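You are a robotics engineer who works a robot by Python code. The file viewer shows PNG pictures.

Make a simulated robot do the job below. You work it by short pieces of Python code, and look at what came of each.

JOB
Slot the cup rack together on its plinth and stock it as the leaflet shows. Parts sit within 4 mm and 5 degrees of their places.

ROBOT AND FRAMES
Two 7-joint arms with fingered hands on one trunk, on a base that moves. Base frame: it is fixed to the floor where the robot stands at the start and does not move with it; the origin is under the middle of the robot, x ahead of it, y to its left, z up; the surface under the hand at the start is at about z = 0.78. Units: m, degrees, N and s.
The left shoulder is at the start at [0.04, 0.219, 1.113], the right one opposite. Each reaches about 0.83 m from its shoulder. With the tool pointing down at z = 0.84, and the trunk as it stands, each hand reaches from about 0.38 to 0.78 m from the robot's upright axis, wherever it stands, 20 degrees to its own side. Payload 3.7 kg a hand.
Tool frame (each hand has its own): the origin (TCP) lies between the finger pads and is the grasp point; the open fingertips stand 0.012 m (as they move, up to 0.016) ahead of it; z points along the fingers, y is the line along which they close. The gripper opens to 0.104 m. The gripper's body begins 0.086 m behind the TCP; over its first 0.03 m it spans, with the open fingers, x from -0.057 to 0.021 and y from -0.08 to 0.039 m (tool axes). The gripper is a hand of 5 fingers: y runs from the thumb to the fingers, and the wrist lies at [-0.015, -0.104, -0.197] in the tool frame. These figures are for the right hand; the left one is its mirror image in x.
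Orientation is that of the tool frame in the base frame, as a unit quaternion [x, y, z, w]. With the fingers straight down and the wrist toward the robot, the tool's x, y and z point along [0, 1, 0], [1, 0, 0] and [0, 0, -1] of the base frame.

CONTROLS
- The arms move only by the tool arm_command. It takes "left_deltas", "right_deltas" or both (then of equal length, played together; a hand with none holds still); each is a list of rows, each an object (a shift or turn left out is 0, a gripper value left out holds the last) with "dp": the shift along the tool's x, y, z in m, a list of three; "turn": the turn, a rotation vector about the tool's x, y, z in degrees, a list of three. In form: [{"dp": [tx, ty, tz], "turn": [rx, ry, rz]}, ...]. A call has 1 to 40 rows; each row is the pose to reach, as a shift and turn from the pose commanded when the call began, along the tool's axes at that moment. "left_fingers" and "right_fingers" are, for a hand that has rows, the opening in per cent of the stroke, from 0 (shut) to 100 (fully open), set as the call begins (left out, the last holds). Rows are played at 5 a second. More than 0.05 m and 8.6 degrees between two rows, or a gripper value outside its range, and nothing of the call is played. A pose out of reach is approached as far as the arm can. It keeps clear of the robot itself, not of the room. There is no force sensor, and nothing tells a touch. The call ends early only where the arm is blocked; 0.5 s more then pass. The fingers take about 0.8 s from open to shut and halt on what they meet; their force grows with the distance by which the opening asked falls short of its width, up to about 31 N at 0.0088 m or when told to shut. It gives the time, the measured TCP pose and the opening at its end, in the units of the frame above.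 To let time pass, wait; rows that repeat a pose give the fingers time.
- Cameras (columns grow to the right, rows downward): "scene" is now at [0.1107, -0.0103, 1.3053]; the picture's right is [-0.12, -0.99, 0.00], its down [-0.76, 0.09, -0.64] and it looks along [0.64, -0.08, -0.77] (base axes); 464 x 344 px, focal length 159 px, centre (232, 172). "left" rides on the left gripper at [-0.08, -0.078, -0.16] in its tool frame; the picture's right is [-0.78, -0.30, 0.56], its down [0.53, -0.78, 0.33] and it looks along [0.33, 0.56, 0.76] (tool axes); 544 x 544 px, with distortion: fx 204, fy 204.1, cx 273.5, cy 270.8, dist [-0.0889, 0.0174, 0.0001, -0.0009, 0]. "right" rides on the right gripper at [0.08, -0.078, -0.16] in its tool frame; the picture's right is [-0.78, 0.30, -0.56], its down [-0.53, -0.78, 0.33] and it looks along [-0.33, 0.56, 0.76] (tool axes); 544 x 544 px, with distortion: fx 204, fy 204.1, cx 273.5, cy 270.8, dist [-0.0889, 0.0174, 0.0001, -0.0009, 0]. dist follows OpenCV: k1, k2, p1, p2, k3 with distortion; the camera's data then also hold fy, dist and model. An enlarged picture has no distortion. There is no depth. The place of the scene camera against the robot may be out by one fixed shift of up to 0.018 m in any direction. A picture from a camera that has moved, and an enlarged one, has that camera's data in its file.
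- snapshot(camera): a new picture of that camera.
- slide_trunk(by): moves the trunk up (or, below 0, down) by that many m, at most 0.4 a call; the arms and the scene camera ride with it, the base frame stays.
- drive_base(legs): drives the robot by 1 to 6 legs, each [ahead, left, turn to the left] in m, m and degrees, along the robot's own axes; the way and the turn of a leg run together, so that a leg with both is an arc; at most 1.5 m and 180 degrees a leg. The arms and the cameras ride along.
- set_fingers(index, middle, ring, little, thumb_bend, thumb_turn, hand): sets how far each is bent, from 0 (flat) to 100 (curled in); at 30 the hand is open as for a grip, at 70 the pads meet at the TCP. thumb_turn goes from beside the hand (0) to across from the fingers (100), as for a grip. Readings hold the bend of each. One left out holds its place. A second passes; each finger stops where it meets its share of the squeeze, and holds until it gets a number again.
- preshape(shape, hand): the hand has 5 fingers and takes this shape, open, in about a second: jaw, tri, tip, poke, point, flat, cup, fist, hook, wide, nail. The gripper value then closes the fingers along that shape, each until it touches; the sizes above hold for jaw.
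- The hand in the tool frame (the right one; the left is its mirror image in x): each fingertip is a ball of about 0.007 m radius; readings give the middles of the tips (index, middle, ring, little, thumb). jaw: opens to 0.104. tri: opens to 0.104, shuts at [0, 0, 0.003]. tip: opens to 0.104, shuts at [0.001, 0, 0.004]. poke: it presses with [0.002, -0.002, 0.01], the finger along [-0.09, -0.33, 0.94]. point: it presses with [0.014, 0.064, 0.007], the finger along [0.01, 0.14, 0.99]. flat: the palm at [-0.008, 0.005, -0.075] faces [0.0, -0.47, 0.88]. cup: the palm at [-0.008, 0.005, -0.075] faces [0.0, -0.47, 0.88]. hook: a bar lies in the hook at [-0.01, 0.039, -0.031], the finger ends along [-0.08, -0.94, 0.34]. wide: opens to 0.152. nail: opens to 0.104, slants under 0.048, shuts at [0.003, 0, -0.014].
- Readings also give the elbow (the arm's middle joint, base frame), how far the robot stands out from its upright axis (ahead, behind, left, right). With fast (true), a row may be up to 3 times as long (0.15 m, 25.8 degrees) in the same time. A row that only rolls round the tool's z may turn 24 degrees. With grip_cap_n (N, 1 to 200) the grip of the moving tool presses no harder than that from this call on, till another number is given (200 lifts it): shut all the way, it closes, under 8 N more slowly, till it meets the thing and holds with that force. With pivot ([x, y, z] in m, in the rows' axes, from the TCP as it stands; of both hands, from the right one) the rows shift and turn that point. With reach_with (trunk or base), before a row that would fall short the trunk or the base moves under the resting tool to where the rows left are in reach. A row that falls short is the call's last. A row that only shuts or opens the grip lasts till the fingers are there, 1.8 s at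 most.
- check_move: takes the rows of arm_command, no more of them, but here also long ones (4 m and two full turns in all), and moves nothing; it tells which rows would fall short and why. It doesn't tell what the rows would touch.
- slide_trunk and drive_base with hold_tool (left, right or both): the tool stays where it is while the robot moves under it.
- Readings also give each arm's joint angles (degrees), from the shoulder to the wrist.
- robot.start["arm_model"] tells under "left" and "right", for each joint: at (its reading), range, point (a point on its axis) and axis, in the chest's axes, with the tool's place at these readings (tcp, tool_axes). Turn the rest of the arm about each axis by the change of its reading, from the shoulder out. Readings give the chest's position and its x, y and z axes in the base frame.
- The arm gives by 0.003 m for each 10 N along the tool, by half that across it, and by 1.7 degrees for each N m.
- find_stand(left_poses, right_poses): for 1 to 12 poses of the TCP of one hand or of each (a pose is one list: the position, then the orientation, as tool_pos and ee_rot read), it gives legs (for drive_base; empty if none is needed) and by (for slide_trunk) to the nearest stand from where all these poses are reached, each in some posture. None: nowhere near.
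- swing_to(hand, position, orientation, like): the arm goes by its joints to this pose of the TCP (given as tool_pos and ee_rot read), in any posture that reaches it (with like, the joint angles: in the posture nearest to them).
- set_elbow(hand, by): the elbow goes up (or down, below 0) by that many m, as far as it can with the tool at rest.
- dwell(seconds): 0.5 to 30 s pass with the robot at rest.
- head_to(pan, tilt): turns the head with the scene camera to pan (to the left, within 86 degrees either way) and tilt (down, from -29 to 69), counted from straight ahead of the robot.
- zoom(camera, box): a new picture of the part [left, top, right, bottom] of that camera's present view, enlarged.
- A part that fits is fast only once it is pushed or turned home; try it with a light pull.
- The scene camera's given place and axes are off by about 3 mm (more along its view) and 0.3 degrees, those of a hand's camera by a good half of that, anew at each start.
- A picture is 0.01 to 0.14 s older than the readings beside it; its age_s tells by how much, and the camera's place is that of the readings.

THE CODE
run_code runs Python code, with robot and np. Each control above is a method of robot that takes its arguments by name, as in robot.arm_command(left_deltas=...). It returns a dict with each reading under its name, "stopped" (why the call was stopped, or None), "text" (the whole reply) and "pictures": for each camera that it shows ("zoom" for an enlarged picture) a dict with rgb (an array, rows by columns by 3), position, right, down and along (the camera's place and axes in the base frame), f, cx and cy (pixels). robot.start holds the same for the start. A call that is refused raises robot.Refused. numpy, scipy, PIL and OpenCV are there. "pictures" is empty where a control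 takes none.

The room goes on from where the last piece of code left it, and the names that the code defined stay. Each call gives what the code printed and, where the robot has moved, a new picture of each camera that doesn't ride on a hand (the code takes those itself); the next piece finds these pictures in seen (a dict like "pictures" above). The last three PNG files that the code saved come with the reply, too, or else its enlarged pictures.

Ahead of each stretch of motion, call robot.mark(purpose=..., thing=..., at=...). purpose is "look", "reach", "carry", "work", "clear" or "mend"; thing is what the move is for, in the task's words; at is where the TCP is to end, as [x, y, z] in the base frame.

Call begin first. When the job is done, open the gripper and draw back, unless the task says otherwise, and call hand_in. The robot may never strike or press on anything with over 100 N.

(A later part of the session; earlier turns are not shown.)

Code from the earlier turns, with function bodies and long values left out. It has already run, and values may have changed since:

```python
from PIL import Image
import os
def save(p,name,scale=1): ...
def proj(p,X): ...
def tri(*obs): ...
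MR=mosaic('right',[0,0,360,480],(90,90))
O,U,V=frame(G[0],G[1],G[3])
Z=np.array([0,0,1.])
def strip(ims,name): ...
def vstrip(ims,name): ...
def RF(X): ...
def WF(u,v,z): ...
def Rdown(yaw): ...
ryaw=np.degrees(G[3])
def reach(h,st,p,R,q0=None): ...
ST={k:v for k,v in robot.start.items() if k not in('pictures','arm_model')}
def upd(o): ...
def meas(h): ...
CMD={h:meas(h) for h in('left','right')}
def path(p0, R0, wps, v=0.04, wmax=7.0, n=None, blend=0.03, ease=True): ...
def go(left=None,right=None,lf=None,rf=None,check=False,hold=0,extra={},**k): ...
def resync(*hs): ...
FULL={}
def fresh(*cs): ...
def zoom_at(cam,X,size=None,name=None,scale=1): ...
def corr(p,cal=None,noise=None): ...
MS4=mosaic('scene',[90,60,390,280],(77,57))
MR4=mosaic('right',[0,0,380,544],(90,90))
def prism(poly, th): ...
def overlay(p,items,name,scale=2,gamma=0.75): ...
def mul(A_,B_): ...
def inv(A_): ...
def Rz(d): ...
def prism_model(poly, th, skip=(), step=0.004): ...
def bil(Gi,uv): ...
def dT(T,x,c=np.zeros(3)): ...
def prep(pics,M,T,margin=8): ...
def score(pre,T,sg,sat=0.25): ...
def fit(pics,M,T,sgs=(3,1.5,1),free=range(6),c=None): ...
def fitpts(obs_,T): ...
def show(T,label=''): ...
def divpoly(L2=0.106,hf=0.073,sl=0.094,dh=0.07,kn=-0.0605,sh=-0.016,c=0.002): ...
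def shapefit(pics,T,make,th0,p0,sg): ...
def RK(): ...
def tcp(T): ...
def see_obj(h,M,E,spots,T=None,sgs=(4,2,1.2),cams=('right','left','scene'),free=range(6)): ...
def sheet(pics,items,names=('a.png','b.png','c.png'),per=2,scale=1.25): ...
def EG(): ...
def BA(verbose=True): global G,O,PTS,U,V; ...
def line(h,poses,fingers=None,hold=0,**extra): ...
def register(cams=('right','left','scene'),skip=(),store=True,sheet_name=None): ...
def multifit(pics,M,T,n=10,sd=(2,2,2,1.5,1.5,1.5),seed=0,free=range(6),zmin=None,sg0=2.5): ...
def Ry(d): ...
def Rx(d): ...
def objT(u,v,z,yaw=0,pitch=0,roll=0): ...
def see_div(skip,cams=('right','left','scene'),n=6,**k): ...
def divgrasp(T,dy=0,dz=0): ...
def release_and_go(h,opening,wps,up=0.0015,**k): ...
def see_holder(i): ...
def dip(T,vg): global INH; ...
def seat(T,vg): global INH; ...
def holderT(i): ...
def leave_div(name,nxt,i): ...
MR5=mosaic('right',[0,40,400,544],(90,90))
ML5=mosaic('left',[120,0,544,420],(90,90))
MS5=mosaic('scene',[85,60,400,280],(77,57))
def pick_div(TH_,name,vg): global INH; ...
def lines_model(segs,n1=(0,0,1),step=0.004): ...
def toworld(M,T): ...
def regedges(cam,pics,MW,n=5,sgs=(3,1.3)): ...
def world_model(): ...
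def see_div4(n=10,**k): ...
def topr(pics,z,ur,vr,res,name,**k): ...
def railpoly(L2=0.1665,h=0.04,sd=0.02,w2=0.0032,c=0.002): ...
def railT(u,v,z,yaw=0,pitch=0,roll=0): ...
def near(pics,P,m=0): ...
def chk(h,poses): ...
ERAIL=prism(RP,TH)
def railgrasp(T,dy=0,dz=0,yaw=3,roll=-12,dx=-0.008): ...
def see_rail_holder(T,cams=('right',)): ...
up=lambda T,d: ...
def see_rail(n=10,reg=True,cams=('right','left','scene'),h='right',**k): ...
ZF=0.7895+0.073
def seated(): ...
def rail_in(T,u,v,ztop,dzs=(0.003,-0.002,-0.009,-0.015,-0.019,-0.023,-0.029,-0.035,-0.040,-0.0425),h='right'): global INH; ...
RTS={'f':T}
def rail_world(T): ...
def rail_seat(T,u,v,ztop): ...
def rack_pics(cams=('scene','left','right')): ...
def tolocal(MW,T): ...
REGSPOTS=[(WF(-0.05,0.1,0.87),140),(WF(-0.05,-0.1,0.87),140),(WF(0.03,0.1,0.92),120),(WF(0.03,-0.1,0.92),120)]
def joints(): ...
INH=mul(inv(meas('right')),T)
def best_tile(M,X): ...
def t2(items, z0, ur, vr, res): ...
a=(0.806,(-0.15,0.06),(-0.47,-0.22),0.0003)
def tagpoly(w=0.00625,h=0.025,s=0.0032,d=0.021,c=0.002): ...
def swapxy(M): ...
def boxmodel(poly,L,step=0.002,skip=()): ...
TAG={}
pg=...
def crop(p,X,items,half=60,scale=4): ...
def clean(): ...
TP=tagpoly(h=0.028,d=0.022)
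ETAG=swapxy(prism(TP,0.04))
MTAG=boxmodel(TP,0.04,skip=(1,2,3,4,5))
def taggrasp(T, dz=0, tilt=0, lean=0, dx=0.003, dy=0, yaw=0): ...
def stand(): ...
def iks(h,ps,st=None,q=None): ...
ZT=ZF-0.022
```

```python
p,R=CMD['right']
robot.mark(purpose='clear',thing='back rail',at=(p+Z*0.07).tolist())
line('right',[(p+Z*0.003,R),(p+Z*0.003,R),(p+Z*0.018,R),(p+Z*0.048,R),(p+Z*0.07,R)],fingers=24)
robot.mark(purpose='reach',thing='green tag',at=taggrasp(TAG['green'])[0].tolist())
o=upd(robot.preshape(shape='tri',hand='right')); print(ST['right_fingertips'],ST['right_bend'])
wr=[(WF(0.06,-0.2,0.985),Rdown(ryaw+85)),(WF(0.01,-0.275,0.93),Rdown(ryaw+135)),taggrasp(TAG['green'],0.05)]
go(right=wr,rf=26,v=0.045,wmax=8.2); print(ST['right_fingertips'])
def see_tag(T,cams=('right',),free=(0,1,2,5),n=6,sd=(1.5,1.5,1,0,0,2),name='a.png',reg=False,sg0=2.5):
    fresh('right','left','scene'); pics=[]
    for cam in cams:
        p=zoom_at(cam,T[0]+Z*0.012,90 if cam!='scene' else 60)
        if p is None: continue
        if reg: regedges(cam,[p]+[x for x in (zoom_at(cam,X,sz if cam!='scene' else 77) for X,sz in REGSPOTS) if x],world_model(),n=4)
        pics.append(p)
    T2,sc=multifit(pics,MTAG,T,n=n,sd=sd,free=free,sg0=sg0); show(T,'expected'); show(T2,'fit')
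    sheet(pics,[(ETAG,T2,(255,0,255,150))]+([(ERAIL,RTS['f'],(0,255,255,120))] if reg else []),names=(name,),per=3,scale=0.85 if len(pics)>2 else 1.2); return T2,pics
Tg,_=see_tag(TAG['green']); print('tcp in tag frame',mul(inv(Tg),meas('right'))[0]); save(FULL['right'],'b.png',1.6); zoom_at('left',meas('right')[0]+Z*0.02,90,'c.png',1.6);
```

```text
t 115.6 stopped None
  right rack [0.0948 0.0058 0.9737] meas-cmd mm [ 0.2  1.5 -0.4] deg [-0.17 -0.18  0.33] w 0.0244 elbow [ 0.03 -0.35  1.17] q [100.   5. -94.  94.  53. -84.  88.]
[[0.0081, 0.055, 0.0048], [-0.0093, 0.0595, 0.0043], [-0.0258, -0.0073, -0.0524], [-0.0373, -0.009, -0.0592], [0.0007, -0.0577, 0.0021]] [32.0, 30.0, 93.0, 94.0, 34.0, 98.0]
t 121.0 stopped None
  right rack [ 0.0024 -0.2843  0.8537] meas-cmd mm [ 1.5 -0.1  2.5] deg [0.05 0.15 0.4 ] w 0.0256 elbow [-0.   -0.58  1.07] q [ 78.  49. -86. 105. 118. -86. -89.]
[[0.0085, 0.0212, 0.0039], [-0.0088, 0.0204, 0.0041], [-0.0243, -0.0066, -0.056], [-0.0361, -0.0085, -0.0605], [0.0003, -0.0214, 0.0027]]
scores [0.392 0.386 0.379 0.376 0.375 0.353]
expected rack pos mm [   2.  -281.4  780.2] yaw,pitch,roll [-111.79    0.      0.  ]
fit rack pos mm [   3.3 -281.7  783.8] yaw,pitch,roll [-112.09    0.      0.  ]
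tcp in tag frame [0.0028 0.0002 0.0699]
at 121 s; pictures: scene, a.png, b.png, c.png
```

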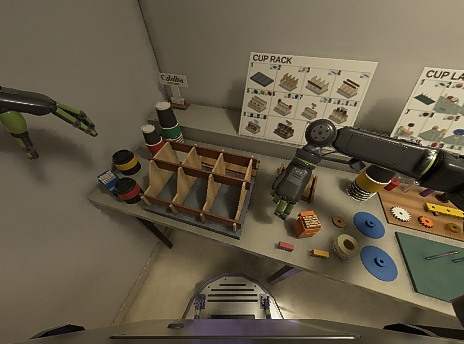

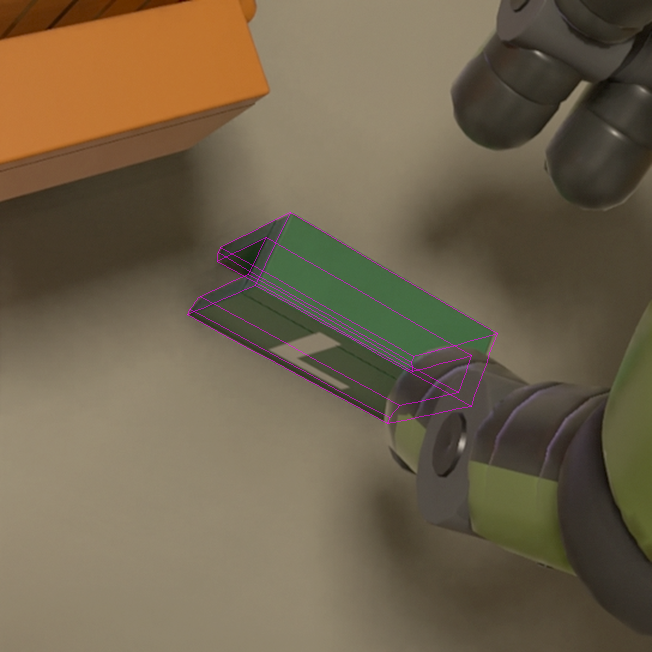

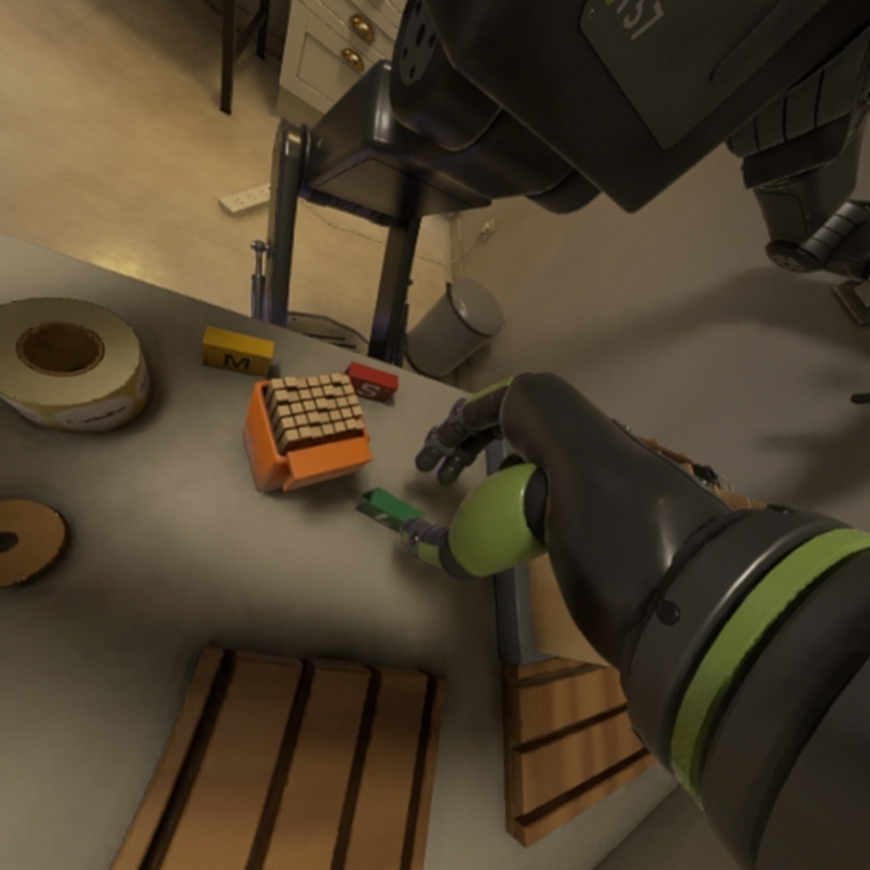

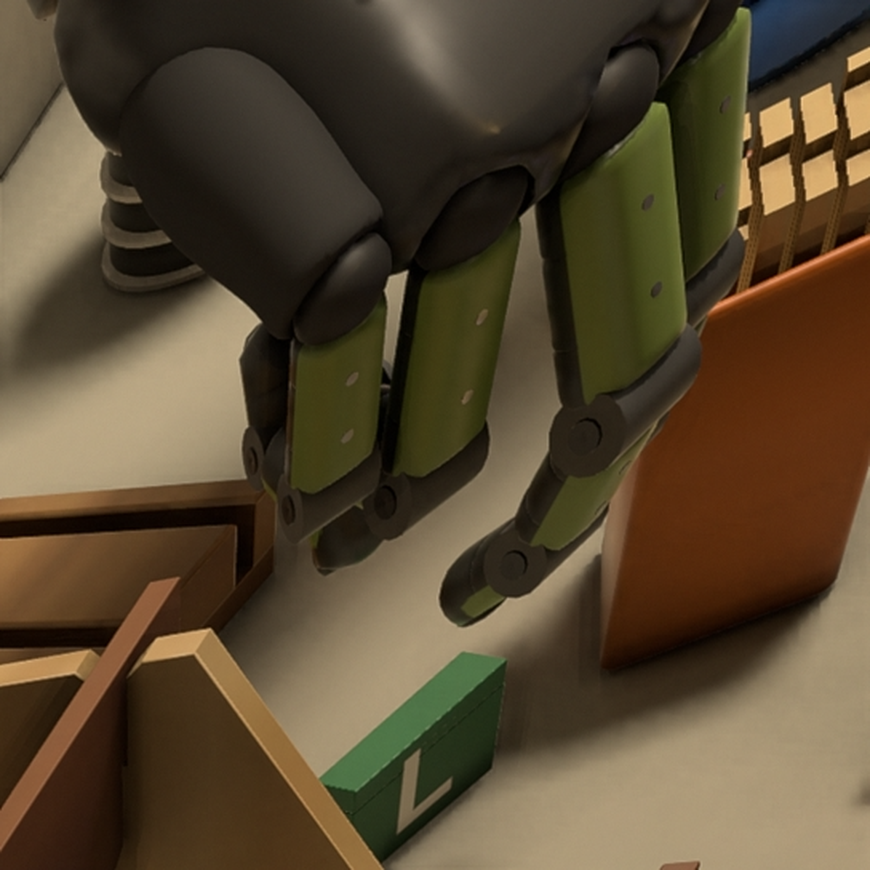

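```python
def taggrasp(T,dz=0,tilt=0,lean=0,dx=0.0,dy=0,yaw=0): return mul(T,(np.array([dx,dy,0.021+dz]),Ry(lean)@Rx(tilt)@Rz(yaw)@Rdown(270)))
Tg,_=see_tag(TAG['green'],free=(0,1,5))
Tg=(0.5*(Tg[0]+TAG['green'][0]),TAG['green'][1])
def pick_tag(Tg,name,v,tilt=0,lean=0,dx=0):
    global INH
    resync('right')
    go(right=[taggrasp(Tg,0.02,tilt,lean,dx),taggrasp(Tg,0,tilt,lean,dx)],v=0.018,blend=0.005)
    c=taggrasp(Tg,0,tilt,lean,dx); line('right',[c],fingers=0,hold=1,grip_cap_n=14); print(ST['right_fingertips'])
    INH=mul(inv(c),Tg)
    robot.mark(purpose='carry',thing=name,at=tcp(railT(-0.094,v,ZT))[0].tolist())
    u0,v0,_=RF(Tg[0])
    go(right=[up(c,0.04),up(c,0.09),tcp(railT(-0.094,min(v,-0.1)-0.03,0.895)),tcp(railT(-0.094,v,0.89)),tcp(railT(-0.094,v,ZF+0.006))],v=0.035,blend=0.03)
pick_tag(Tg,'green tag',-0.1)
REGSPOTS=[(WF(-0.08,0.05,0.85),110),(WF(-0.08,-0.05,0.85),110),(WF(-0.08,-0.15,0.85),110),(WF(0.0,0.1,0.92),120),(WF(0.0,-0.1,0.92),120)]
T,pics=see_tag(mul(meas('right'),INH),cams=('right','left','scene'),free=range(6),n=12,sd=(1.5,1.5,1.5,3,3,3),reg=True)
```

```text
scores [0.384 0.384 0.384 0.384 0.384 0.384]
expected rack pos mm [   2.  -281.4  780.2] yaw,pitch,roll [-111.79    0.      0.  ]
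fit rack pos mm [   2.5 -280.1  780.2] yaw,pitch,roll [-112.16    0.      0.  ]
t 122.3 stopped None
  right rack [ 0.0011 -0.2804  0.7992] meas-cmd mm [-1.1  0.3 -2. ] deg [-0.11 -0.31 -0.22] w 0.0256 elbow [-0.   -0.58  1.05] q [ 73.  48. -89. 102. 113. -80. -92.]
t 124.7 stopped None
  right rack [ 0.0011 -0.2806  0.7989] meas-cmd mm [-1.2  0.2 -2.3] deg [-0.11 -0.31 -0.22] w 0.0089 elbow [-0.   -0.58  1.05] q [ 73.  48. -89. 102. 113. -80. -92.]
[[0.0086, 0.0116, 0.0036], [-0.0098, 0.0115, 0.0033], [-0.0246, -0.0061, -0.065], [-0.0372, -0.0062, -0.07], [0.0002, -0.0109, 0.0028]]
t 127.3 stopped None
  right rack [-0.0941 -0.0998  0.8845] meas-cmd mm [-0.1  0.2 -5. ] deg [-0.18 -0.14 -0.11] w 0.0089 elbow [ 0.03 -0.38  1.08] q [ 83.  12. -87.  94. 120. -86. -82.]
right registered [-1.9 -1.   1.9  0.7  0.   1.3] score 0.18
left registered [-0.8  0.   0.5  0.6 -0.2  0.3] score 0.37
scene registered [-1.4  0.3  0.5  0.2 -0.1  0.4] score 0.35
scores [0.273 0.27  0.227 0.227 0.226 0.226 0.213 0.207 0.206 0.196 0.142 0.134]
expected rack pos mm [-94.  -99.9 863.5] yaw,pitch,roll [-90.11  -0.14   0.18]
fit rack pos mm [ -95.5 -100.8  867.3] yaw,pitch,roll [-92.41   0.23   2.04]
at 127 s; pictures: scene, a.png
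```

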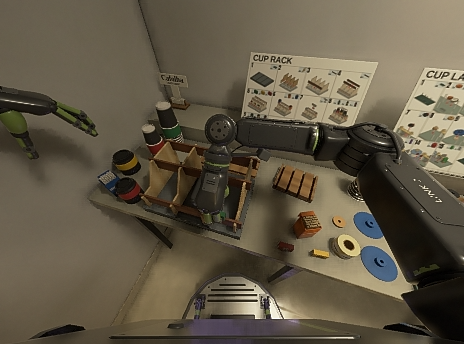

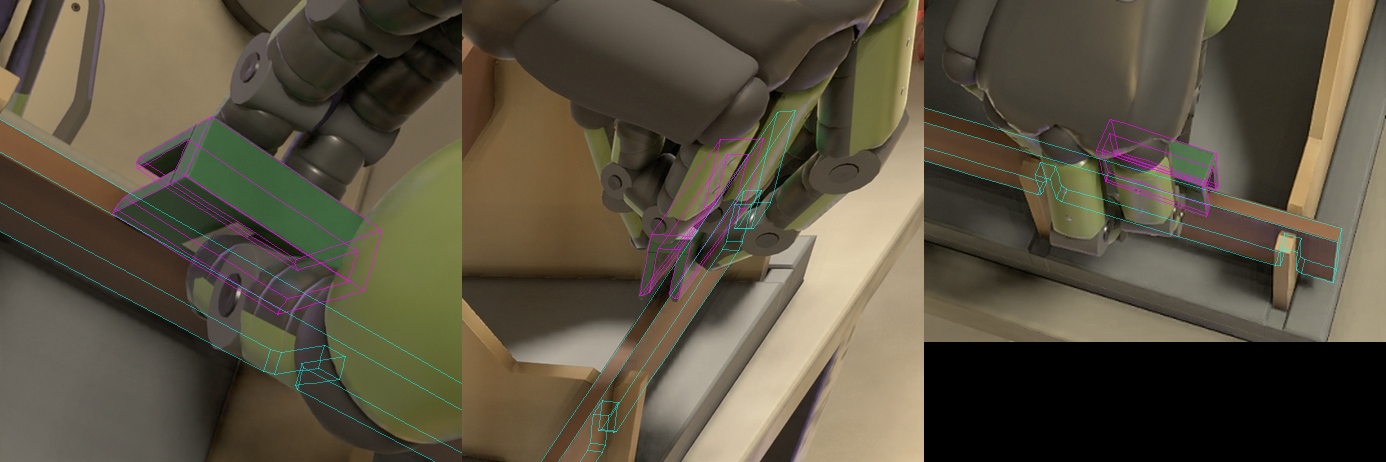

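```python
def clip(T,v):
    global INH
    INH=mul(inv(meas('right')),T); resync('right')
    line('right',[tcp(railT(-0.0938,v,ZF+dz)) for dz in(0.003,-0.002,-0.008,-0.015,-0.021,-0.0245)])
clip(T,-0.1)
T,pics=see_tag(railT(-0.0938,-0.1,ZT),cams=('right','left','scene'),free=range(6),n=8,sd=(1,1,1.5,1,1,1),reg=True)
```

```text
t 128.8 stopped None
  right rack [-0.0932 -0.0976  0.8574] meas-cmd mm [-1.4  1.3  2.2] deg [ 0.03 -0.11 -0.19] w 0.009 elbow [ 0.04 -0.37  1.06] q [ 80.  11. -89.  91. 119. -86. -87.]
right registered [-2.3 -0.9  1.   0.9  0.7  1.5] score 0.14
left registered [-1.4  0.1  0.8  0.6 -0.5  0.2] score 0.37
scene registered [-0.9  0.5  1.3 -0.2  0.1  0.4] score 0.36
scores [0.271 0.271 0.271 0.271 0.27  0.246 0.244 0.228]
expected rack pos mm [ -93.8 -100.   840.5] yaw,pitch,roll [-90.   0.   0.]
fit rack pos mm [-93.7 -99.7 841.3] yaw,pitch,roll [-89.67  -0.25   0.24]
at 129 s; pictures: scene, a.png
```

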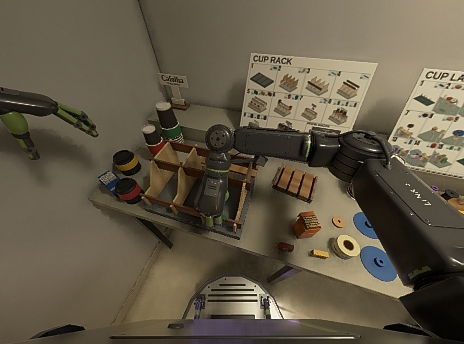

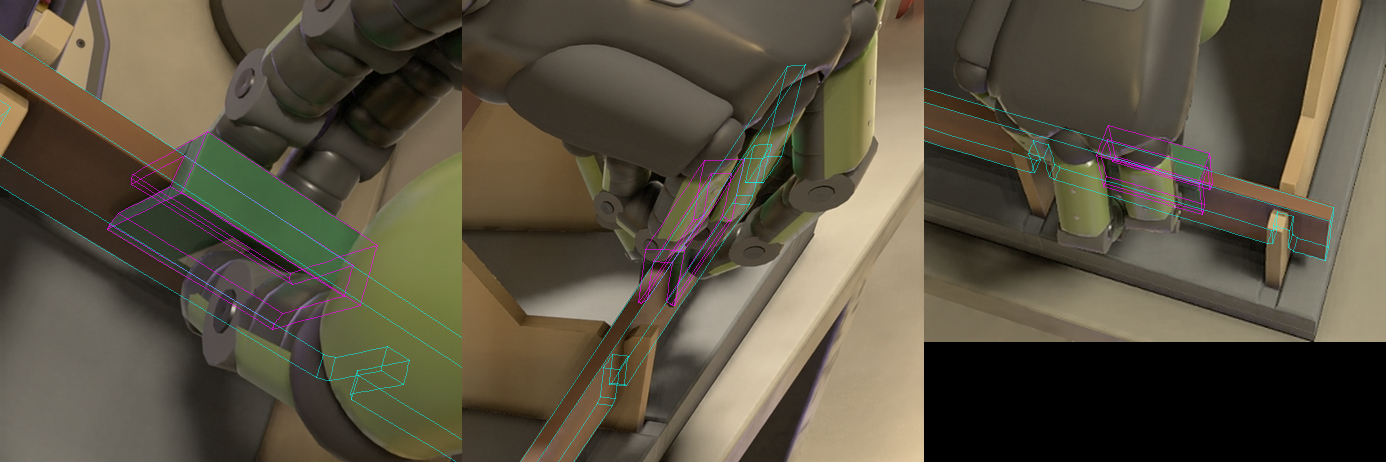

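```python
TT={'green':T}
def leave_tag(name):
    p,R=CMD['right']; robot.mark(purpose='clear',thing=name,at=(p+Z*0.035).tolist())
    line('right',[(p+Z*0.002,R),(p+Z*0.003,R),(p+Z*0.015,R),(p+Z*0.038,R)],fingers=26,grip_cap_n=200); return CMD['right']
p,R=leave_tag('green tag')
robot.mark(purpose='reach',thing='yellow tag',at=taggrasp(TAG['yellow'])[0].tolist())
go(right=[(p+Z*0.01-V*0.05,R),taggrasp(TAG['yellow'],0.105,5,0,0.002),taggrasp(TAG['yellow'],0.045,5,0,0.002)],v=0.045)
Tg,_=see_tag(TAG['yellow'],free=(0,1,5)); print('tcp in tag frame',mul(inv(Tg),meas('right'))[0]); zoom_at('right',meas('right')[0]+Z*0.0,200,'b.png',1.6); zoom_at('left',meas('right')[0]+Z*0.02,70,'c.png',1.6);
```

```text
t 130.2 stopped None
  right rack [-0.0927 -0.0986  0.895 ] meas-cmd mm [-0.9  0.3  1.8] deg [-0.04 -0.02 -0.19] w 0.0276 elbow [ 0.03 -0.37  1.07] q [ 83.  11. -86.  92. 122. -89. -84.]
t 132.7 stopped None
  right rack [-0.0918 -0.4023  0.846 ] meas-cmd mm [-1.5 -1.3 -0. ] deg [-0.07 -0.29  0.03] w 0.0276 elbow [-0.07 -0.66  1.08] q [  78.   69.  -90.  133.  110.  -92. -104.]
scores [0.348 0.343 0.32  0.24  0.24  0.24 ]
expected rack pos mm [ -90.5 -399.   780. ] yaw,pitch,roll [-85.32   0.     0.  ]
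fit rack pos mm [ -89.7 -396.9  780. ] yaw,pitch,roll [-84.51   0.     0.  ]
tcp in tag frame [ 0.0052 -0.0026  0.066 ]
at 133 s; pictures: scene, a.png, b.png
```

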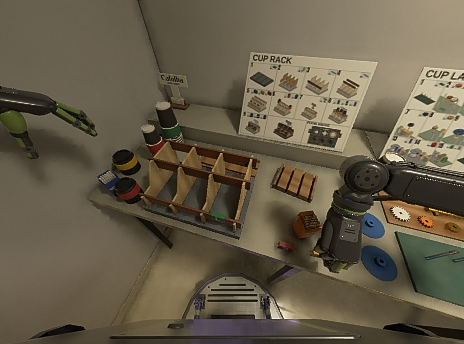

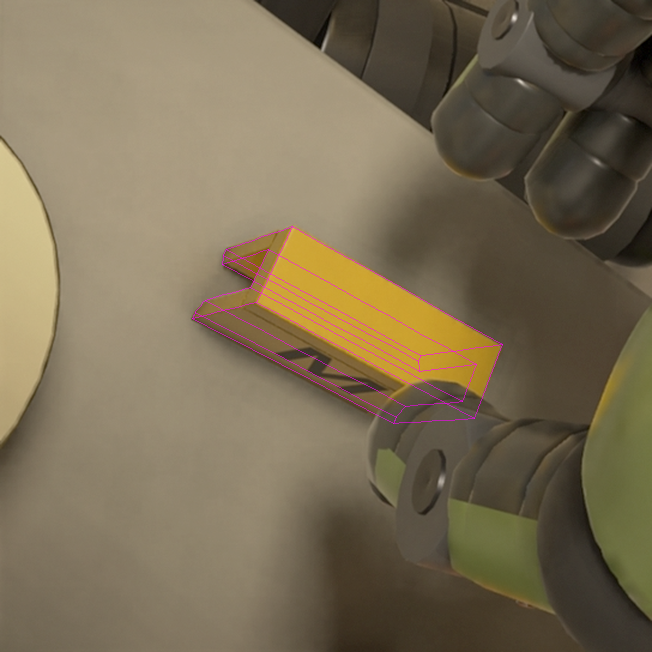

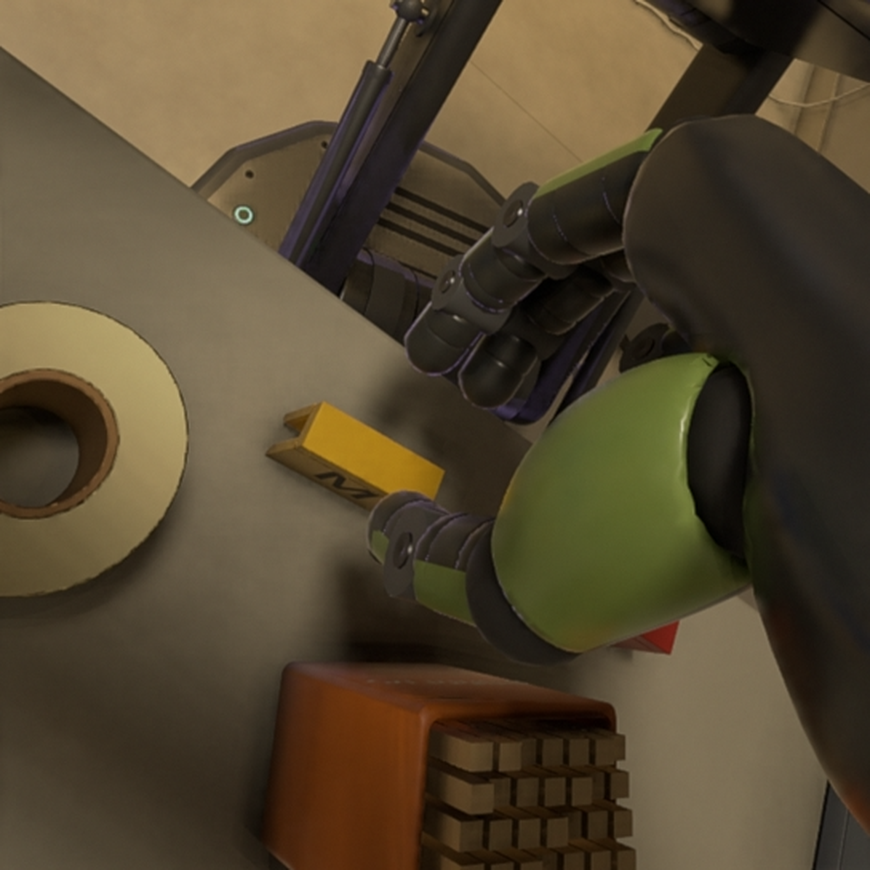

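```python
Tg=(0.5*(Tg[0]+TAG['yellow'][0]),TAG['yellow'][1])
def pick_tag(Tg,name,v,tilt=0,lean=0,dx=0):
    global INH
    resync('right')
    go(right=[taggrasp(Tg,0.02,tilt,lean,dx),taggrasp(Tg,0,tilt,lean,dx)],v=0.018,blend=0.005)
    c=taggrasp(Tg,0,tilt,lean,dx); line('right',[c],fingers=4,hold=2); print(ST['right_fingertips'])
    INH=mul(inv(c),Tg)
    robot.mark(purpose='carry',thing=name,at=tcp(railT(-0.094,v,ZT))[0].tolist())
    go(right=[up(c,0.05),up(c,0.105),tcp(railT(-0.098,-0.17,0.895)),tcp(railT(-0.094,v,0.89)),tcp(railT(-0.094,v,ZF+0.007))],v=0.04,blend=0.03)
pick_tag(Tg,'yellow tag',0.0,5,0,0.001)
T,pics=see_tag(mul(CMD['right'],INH),cams=('right','left','scene'),free=range(6),n=16,sd=(1.5,1.5,1.5,5,3,3),reg=True)
```

```text
t 134.1 stopped None
  right rack [-0.0879 -0.3978  0.8017] meas-cmd mm [2.1 1.1 0.7] deg [-0.07  0.44  0.02] w 0.0276 elbow [-0.06 -0.66  1.07] q [  72.   66.  -93.  129.  103.  -88. -106.]
t 135.8 stopped None
  right rack [-0.0879 -0.3978  0.802 ] meas-cmd mm [2.1 1.1 1. ] deg [-0.02  0.19  0.03] w 0.01 elbow [-0.06 -0.66  1.07] q [  72.   66.  -93.  129.  103.  -88. -106.]
[[0.0124, 0.0086, 0.0031], [-0.0132, 0.01, 0.0026], [-0.0249, -0.0073, -0.0626], [-0.0362, -0.0072, -0.0691], [-0.0003, -0.0094, 0.0004]]
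t 139.2 stopped None
  right rack [-0.0905  0.001   0.8913] meas-cmd mm [3.5 2.  0.8] deg [-0.11  0.35 -0.12] w 0.0102 elbow [ 0.   -0.28  1.09] q [ 85.  -7. -87.  72. 116. -89. -84.]
right registered [-2.2  0.   0.1  1.1  1.2  1.7] score 0.22
left registered [-1.4 -0.6  0.7 -0.9 -0.1  0.6] score 0.29
scene registered [-1.2  1.  -0.2  0.1  0.3  1.5] score 0.34
scores [0.325 0.298 0.297 0.296 0.285 0.284 0.269 0.268 0.267 0.266 0.262 0.261
 0.241 0.237 0.186 0.152]
expected rack pos mm [-94.    0.  869.5] yaw,pitch,roll [-90.   0.   0.]
fit rack pos mm [-90.9   0.7 871.9] yaw,pitch,roll [-90.08   0.29   7.74]
at 139 s; pictures: scene, a.png
```

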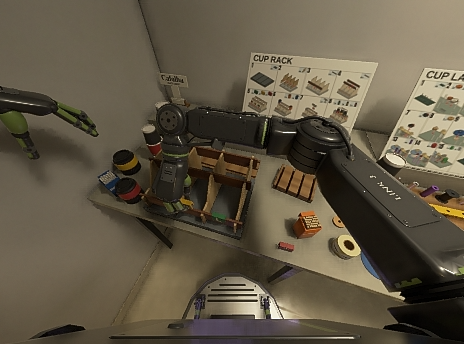

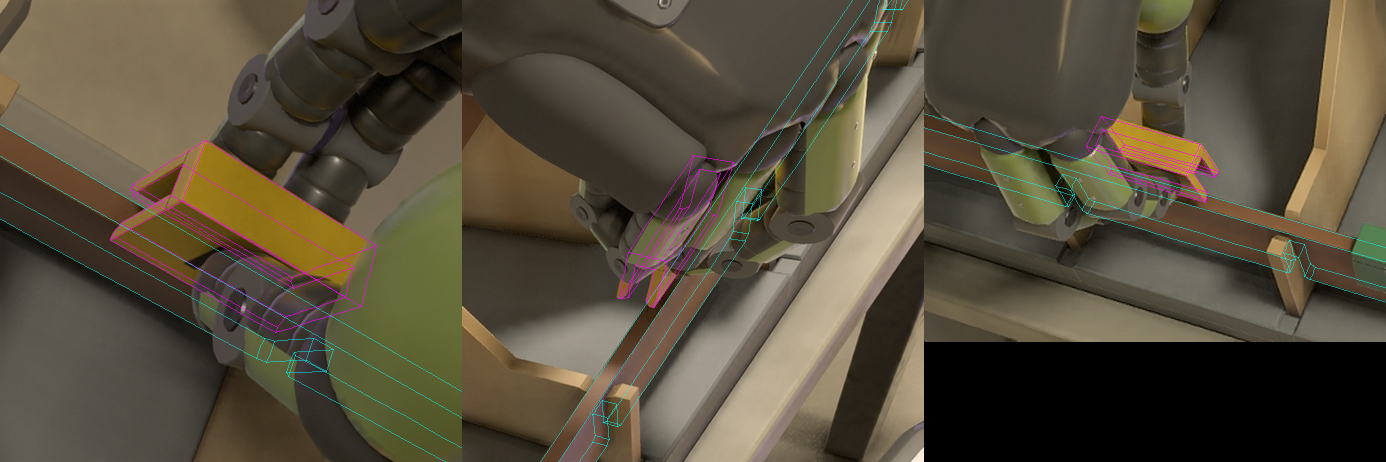

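```python
def clip(T,v):
    global INH
    INH=mul(inv(meas('right')),T); resync('right')
    ps=path(*CMD['right'],[tcp(railT(-0.0938,v,ZF+0.004))],v=0.006,wmax=4,ease=False)
    line('right',ps+[tcp(railT(-0.0938,v,ZF+dz)) for dz in(0.001,-0.003,-0.009,-0.016,-0.021,-0.0245)])
clip(T,0.0)
T,pics=see_tag(railT(-0.0938,0,ZT),cams=('right','left','scene'),free=range(6),n=8,sd=(1,1,1.5,1,1,1),reg=True)
```

```text
t 141.2 stopped None
  right rack [-0.0916  0.0007  0.8606] meas-cmd mm [-0.9  0.3  3.4] deg [ 0.18 -0.19 -0.04] w 0.009 elbow [-0.   -0.28  1.06] q [ 79.  -8. -87.  65. 118. -90. -91.]
right registered [ 1.8 -1.3  0.8 -0.3 -0.2  0.1] score 0.08
left registered [-0.4 -1.1 -0.  -0.9  0.7 -0.2] score 0.32
scene registered [-0.5  0.8  0.4 -0.2  0.2  0.8] score 0.35
scores [0.253 0.208 0.205 0.202 0.199 0.199 0.199 0.199]
expected rack pos mm [-93.8   0.  840.5] yaw,pitch,roll [-90.   0.   0.]
fit rack pos mm [-92.8  -0.1 834.6] yaw,pitch,roll [-87.31  -1.34  -2.14]
at 141 s; pictures: scene, a.png
```

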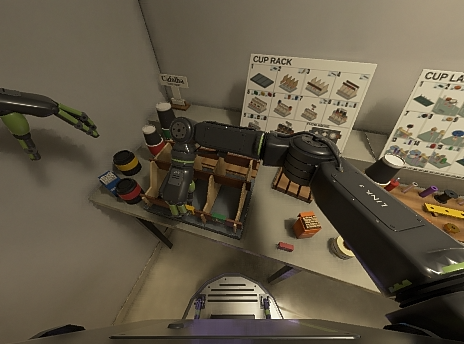

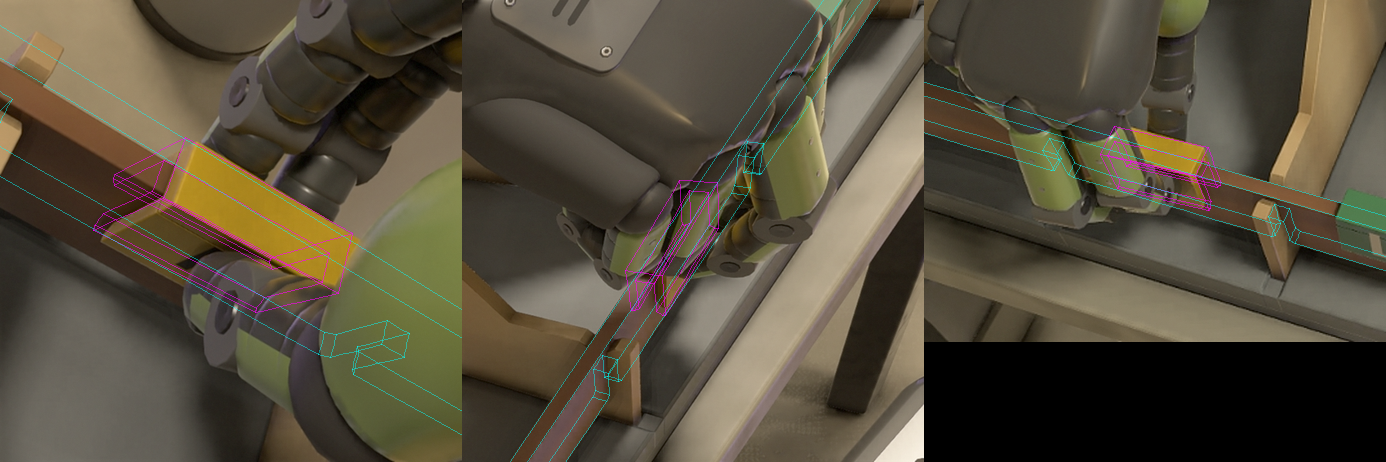

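```python
for tl,ln in((-2.5,8),(-2.5,12),(-2.5,16),(0,12)):
    seq=[up(CMD['right'],0.04),taggrasp(railT(-0.094,0.1,ZT),0.05,tl,ln),taggrasp(railT(-0.094,0.1,ZT),-0.003,tl,ln),taggrasp(railT(-0.09,0.104,ZT),-0.003,tl-2,ln-2)]
    print(tl,ln); iks('right',seq[1:3]); chk('right',seq)
```

```text
-2.5 8
   [  91.  -18.  -95.   48.  134.  -82. -101.] err 0.026 elbow [-0.03 -0.23  1.09] d 0.57 wrist [0.02 0.09 1.1 ]
   [  85.  -18.  -98.   48.  132.  -78. -104.] err 0.028 elbow [-0.03 -0.23  1.06] d 0.57 wrist [0.02 0.09 1.05]
right hand would fall short: row 2, 3, 4 (row 2: joint 2 at its end (1 is at the shoulder); short by 0.007 m and 1.0 degrees; no clear posture reaches the last pose from here; it does with the base 0.1 m ahead and 0.0 to the left; it does with the tool turned by [14.0, -4.0, -1.0] degrees about the base axes; with reach_with the robot looks for a place from which the rows are in reach)
right 
-2.5 12
   [  91.  -18.  -95.   49.  135.  -80. -104.] err 0.011 elbow [-0.03 -0.23  1.1 ] d 0.57 wrist [0.02 0.07 1.1 ]
   [  84.  -18.  -97.   48.  130.  -78. -107.] err 0.015 elbow [-0.04 -0.23  1.06] d 0.57 wrist [0.02 0.07 1.05]
right hand would fall short: row 4 (row 4: joint 2 at its end (1 is at the shoulder); short by 0.003 m and 1.0 degrees; no clear posture reaches the last pose from here; it does with the base 0.1 m ahead and 0.0 to the left; it does with the tool turned by [-4.0, -14.0, -3.0] degrees about the base axes; with reach_with the robot looks for a place from which the rows are in reach)
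right 
-2.5 16
   [  82.  -18.  -80.   50.  118.  -85. -102.] err 0.000 elbow [-0.03 -0.23  1.08] d 0.57 wrist [0.02 0.06 1.1 ]
   [  77.  -19.  -83.   48.  115.  -83. -106.] err 0.000 elbow [-0.04 -0.23  1.05] d 0.57 wrist [0.02 0.06 1.05]
every row is in reach
right 
0 12
   [  85.  -21.  -82.   46.  118.  -87. -100.] err 0.000 elbow [-0.04 -0.21  1.09] d 0.58 wrist [0.01 0.07 1.11]
   [  81.  -21.  -90.   45.  121.  -82. -105.] err 0.001 elbow [-0.04 -0.22  1.07] d 0.58 wrist [0.01 0.07 1.05]
every row is in reach
right
at 141 s; pictures: scene
```

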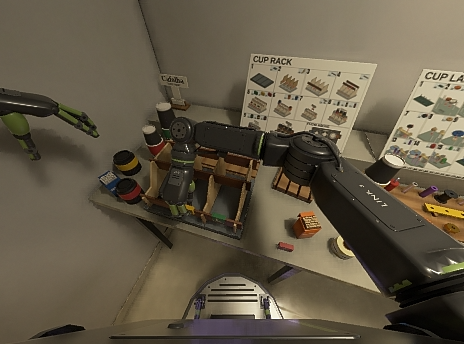

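```python
p,R=leave_tag('yellow tag')
robot.mark(purpose='reach',thing='red tag',at=taggrasp(TAG['red'])[0].tolist())
go(right=[(p+Z*0.01-V*0.05,R),taggrasp(TAG['red'],0.10,4,16,-0.002),taggrasp(TAG['red'],0.045,4,16,-0.002)],v=0.045)
Tg,_=see_tag(TAG['red'],free=(0,1,5)); print('tcp in tag frame',mul(inv(Tg),meas('right'))[0]); zoom_at('right',meas('right')[0]+Z*0.0,200,'b.png',1.4)
for n,v in(('green',-0.1),('yellow',0.0)):
    TT[n],_=see_tag(railT(-0.0938,v,ZT),cams=('left','scene'),free=range(6),n=6,sd=(1,1,1,1,1,1),reg=True,name='c.png')
```

```text
t 142.5 stopped None
  right rack [-0.09    0.0004  0.8952] meas-cmd mm [ 0.8  0.1 -0. ] deg [ 0.09 -0.26 -0.04] w 0.0295 elbow [ 0.   -0.28  1.08] q [ 83.  -7. -86.  67. 122. -92. -88.]
t 144.9 stopped None
  right rack [-0.0981 -0.302   0.8454] meas-cmd mm [-0.3  1.2 -0.9] deg [0.23 0.11 0.09] w 0.0298 elbow [-0.04 -0.63  1.06] q [  71.   61.  -83.  131.  112.  -78. -104.]
scores [0.452 0.452 0.452 0.452 0.138 0.124]
expected rack pos mm [ -97.8 -305.2  780.3] yaw,pitch,roll [-88.62   0.     0.  ]
fit rack pos mm [ -95.1 -304.2  780.3] yaw,pitch,roll [-89.01   0.     0.  ]
tcp in tag frame [-0.0022 -0.0029  0.0651]
left registered [-1.6 -1.3  1.1 -1.5 -0.2  0.2] score 0.43
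scene registered [-0.3  0.5  0.7 -0.3 -0.2  0.4] score 0.45
scores [0.448 0.448 0.448 0.448 0.448 0.448]
expected rack pos mm [ -93.8 -100.   840.5] yaw,pitch,roll [-90.   0.   0.]
fit rack pos mm [-93.9 -98.7 840.1] yaw,pitch,roll [-90.12   0.68  -1.09]
left registered [-1.9 -0.9  1.  -1.  -0.4  0.2] score 0.43
scene registered [-0.4  1.   0.6 -0.1  0.   0.5] score 0.44
scores [0.551 0.551 0.551 0.551 0.551 0.551]
expected rack pos mm [-93.8   0.  840.5] yaw,pitch,roll [-90.   0.   0.]
fit rack pos mm [-94.1  -0.5 840.6] yaw,pitch,roll [-89.32   0.12  -0.65]
at 145 s; pictures: scene, a.png, b.png, c.png
```

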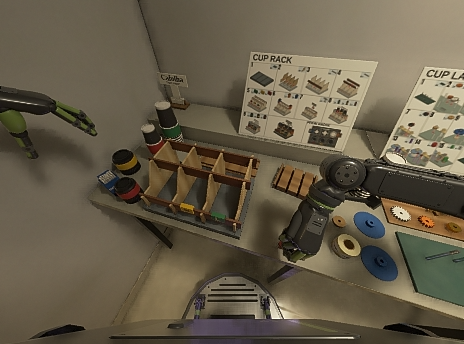

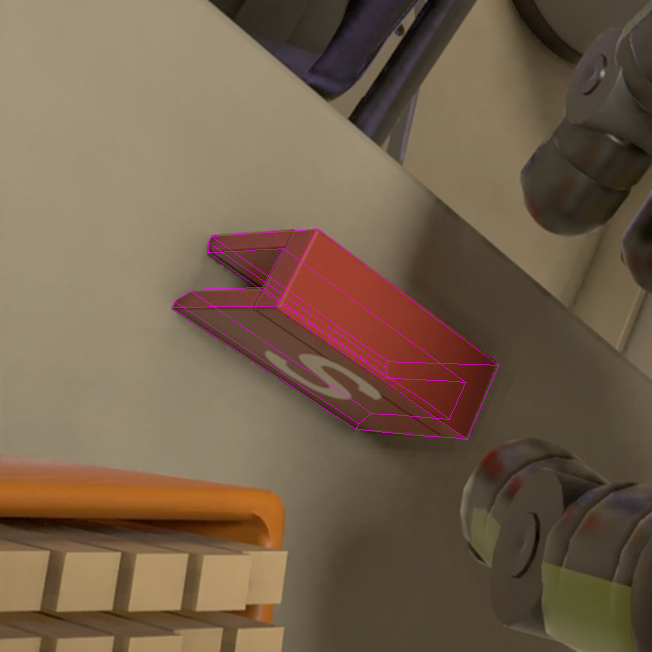

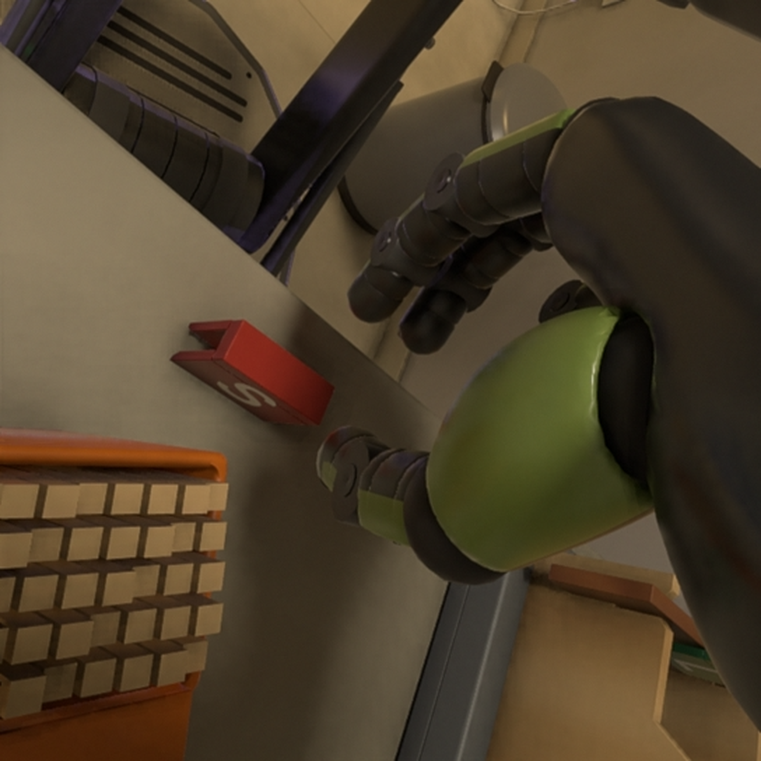

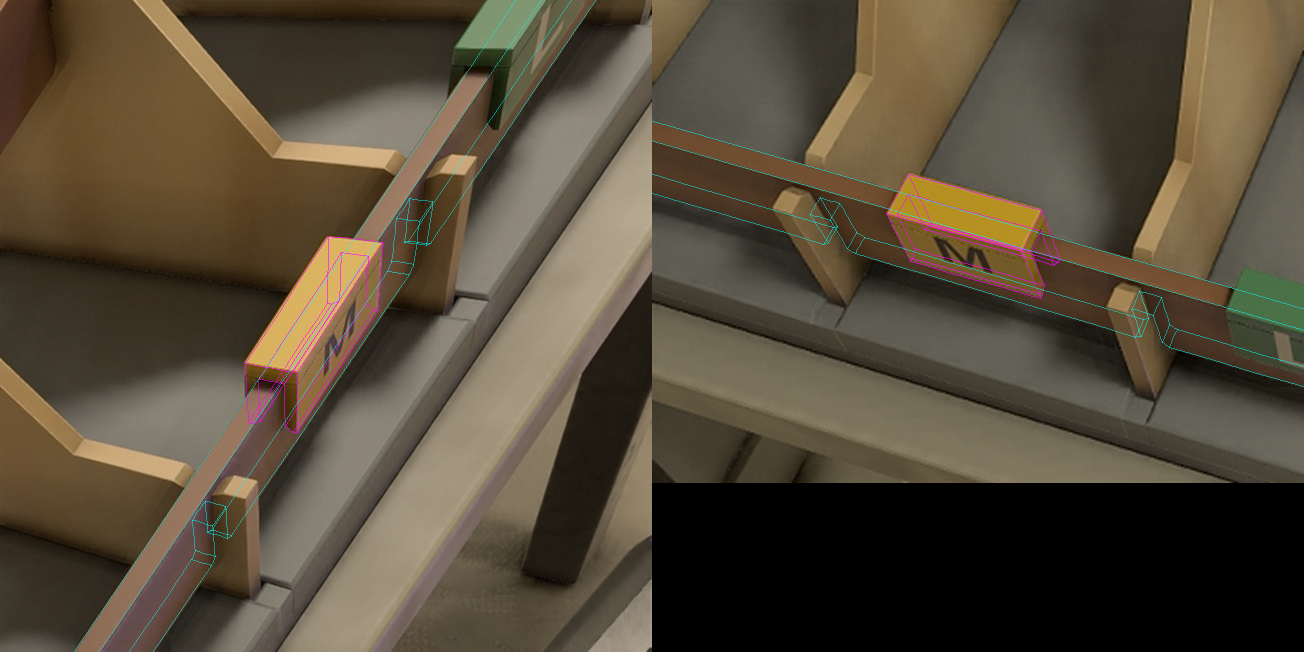

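```python
Tg=(0.5*(Tg[0]+TAG['red'][0]),TAG['red'][1])
resync('right'); a_=(4,16,-0.002)
go(right=[taggrasp(Tg,0.02,*a_),taggrasp(Tg,-0.001,*a_)],v=0.018,blend=0.005)
c=taggrasp(Tg,-0.001,*a_); line('right',[c],fingers=4,hold=2); print(ST['right_fingertips'])
INH=mul(inv(taggrasp(Tg,-0.001,-1,16,-0.002)),Tg)
robot.mark(purpose='carry',thing='red tag',at=tcp(railT(-0.094,0.1,ZT))[0].tolist())
go(right=[up(c,0.05),up(c,0.10),tcp(railT(-0.098,-0.17,0.895)),tcp(railT(-0.094,0.1,0.89)),tcp(railT(-0.094,0.1,ZF+0.007))],v=0.042,blend=0.03)
T,pics=see_tag(mul(CMD['right'],INH),cams=('right','left','scene'),free=range(6),n=24,sd=(1.5,1.5,1.5,4,4,3),reg=True)
```

```text
t 146.2 stopped None
  right rack [-0.0964 -0.3028  0.8   ] meas-cmd mm [ 0.1 -0.1 -0.3] deg [ 0.25 -0.3   0.04] w 0.0298 elbow [-0.05 -0.64  1.04] q [  65.   60.  -86.  128.  105.  -75. -107.]
t 147.7 stopped None
  right rack [-0.0965 -0.3028  0.8003] meas-cmd mm [-0.  -0.1 -0. ] deg [ 0.25 -0.3   0.04] w 0.0084 elbow [-0.05 -0.64  1.04] q [  65.   60.  -86.  128.  105.  -75. -107.]
[[0.008, 0.0116, 0.0043], [-0.0085, 0.0116, 0.0043], [-0.0251, -0.0055, -0.0627], [-0.0361, -0.0082, -0.0689], [0.0005, -0.0108, 0.0023]]
t 151.2 stopped None
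  right rack [-0.0933  0.1003  0.8895] meas-cmd mm [ 0.7 -1.7  0. ] deg [-0.32 -0.19  0.31] w 0.0081 elbow [-0.03 -0.23  1.08] q [  83.  -18.  -84.   52.  119.  -82. -102.]
right registered [-2.4  0.9  0.  -0.5  0.3  1.1] score 0.27
left registered [-1.7 -2.4  1.6 -2.2 -0.2  0.5] score 0.31
scene registered [-0.5  0.6  0.2  0.1 -0.3  0.8] score 0.36
scores [0.305 0.305 0.305 0.304 0.304 0.304 0.304 0.302 0.302 0.301 0.301 0.301
 0.301 0.301 0.3   0.3   0.3   0.3   0.3   0.298 0.223 0.219 0.187 0.156]
expected rack pos mm [-94.  100.  869.5] yaw,pitch,roll [-90.   0.   0.]
fit rack pos mm [-93.9  98.6 870.3] yaw,pitch,roll [-88.19  -1.21   0.64]
at 151 s; pictures: scene, a.png
```

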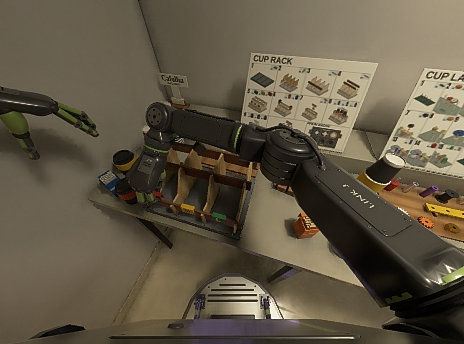

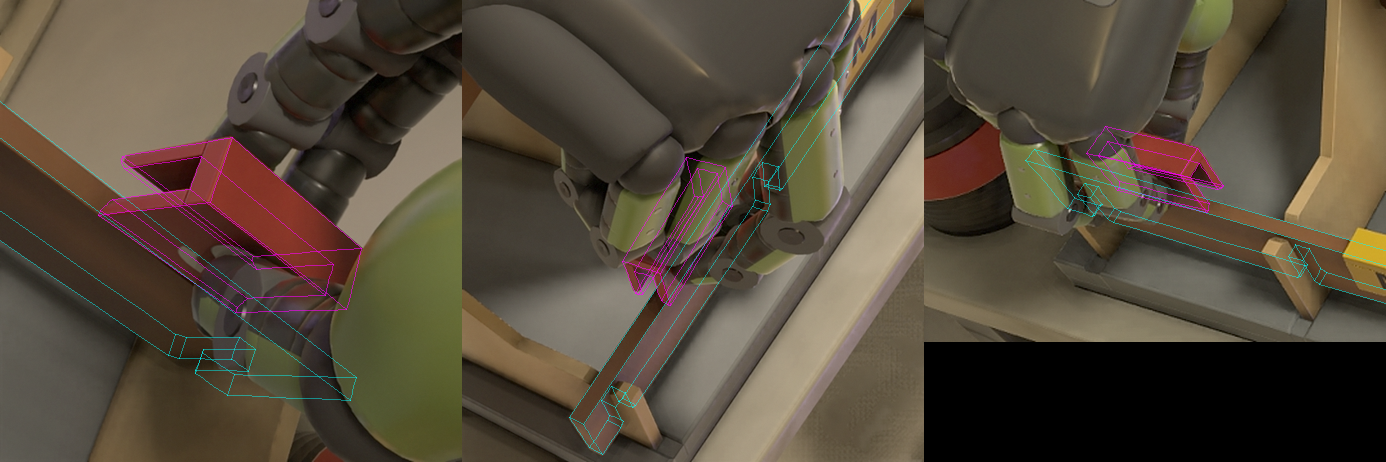

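```python
clip(T,0.1)
T,pics=see_tag(railT(-0.0938,0.1,ZT),cams=('right','left','scene'),free=range(6),n=8,sd=(1,1,1.5,1,1,1),reg=True)
topr(ML5,0.86,(-0.13,0.10),(0.19,0.42),0.0003,'b.png',grid=0.02,gain=1.3,gamma=0.7)
topr(MS5,0.86,(-0.13,0.10),(0.19,0.42),0.0003,'c.png',grid=0.02,gain=1.3,gamma=0.7);
```

```text
t 152.8 stopped None
  right rack [-0.0932  0.1023  0.859 ] meas-cmd mm [-0.3  1.   1.8] deg [ 0.19 -0.2  -0.39] w 0.0082 elbow [-0.03 -0.24  1.06] q [  80.  -16.  -87.   54.  119.  -77. -103.]
right registered [-3.7 -0.1 -0.1  0.   0.1  1.3] score 0.22
left registered [-1.8 -1.5  0.4 -1.  -0.4  0.2] score 0.32
scene registered [-0.1  0.6  0.  -0.1 -0.3  1.1] score 0.34
scores [0.273 0.273 0.272 0.272 0.272 0.27  0.266 0.237]
expected rack pos mm [-93.8 100.  840.5] yaw,pitch,roll [-90.   0.   0.]
fit rack pos mm [-94.2  99.6 840.1] yaw,pitch,roll [-89.98  -1.98   0.59]
at 153 s; pictures: scene, a.png, b.png, c.png
```

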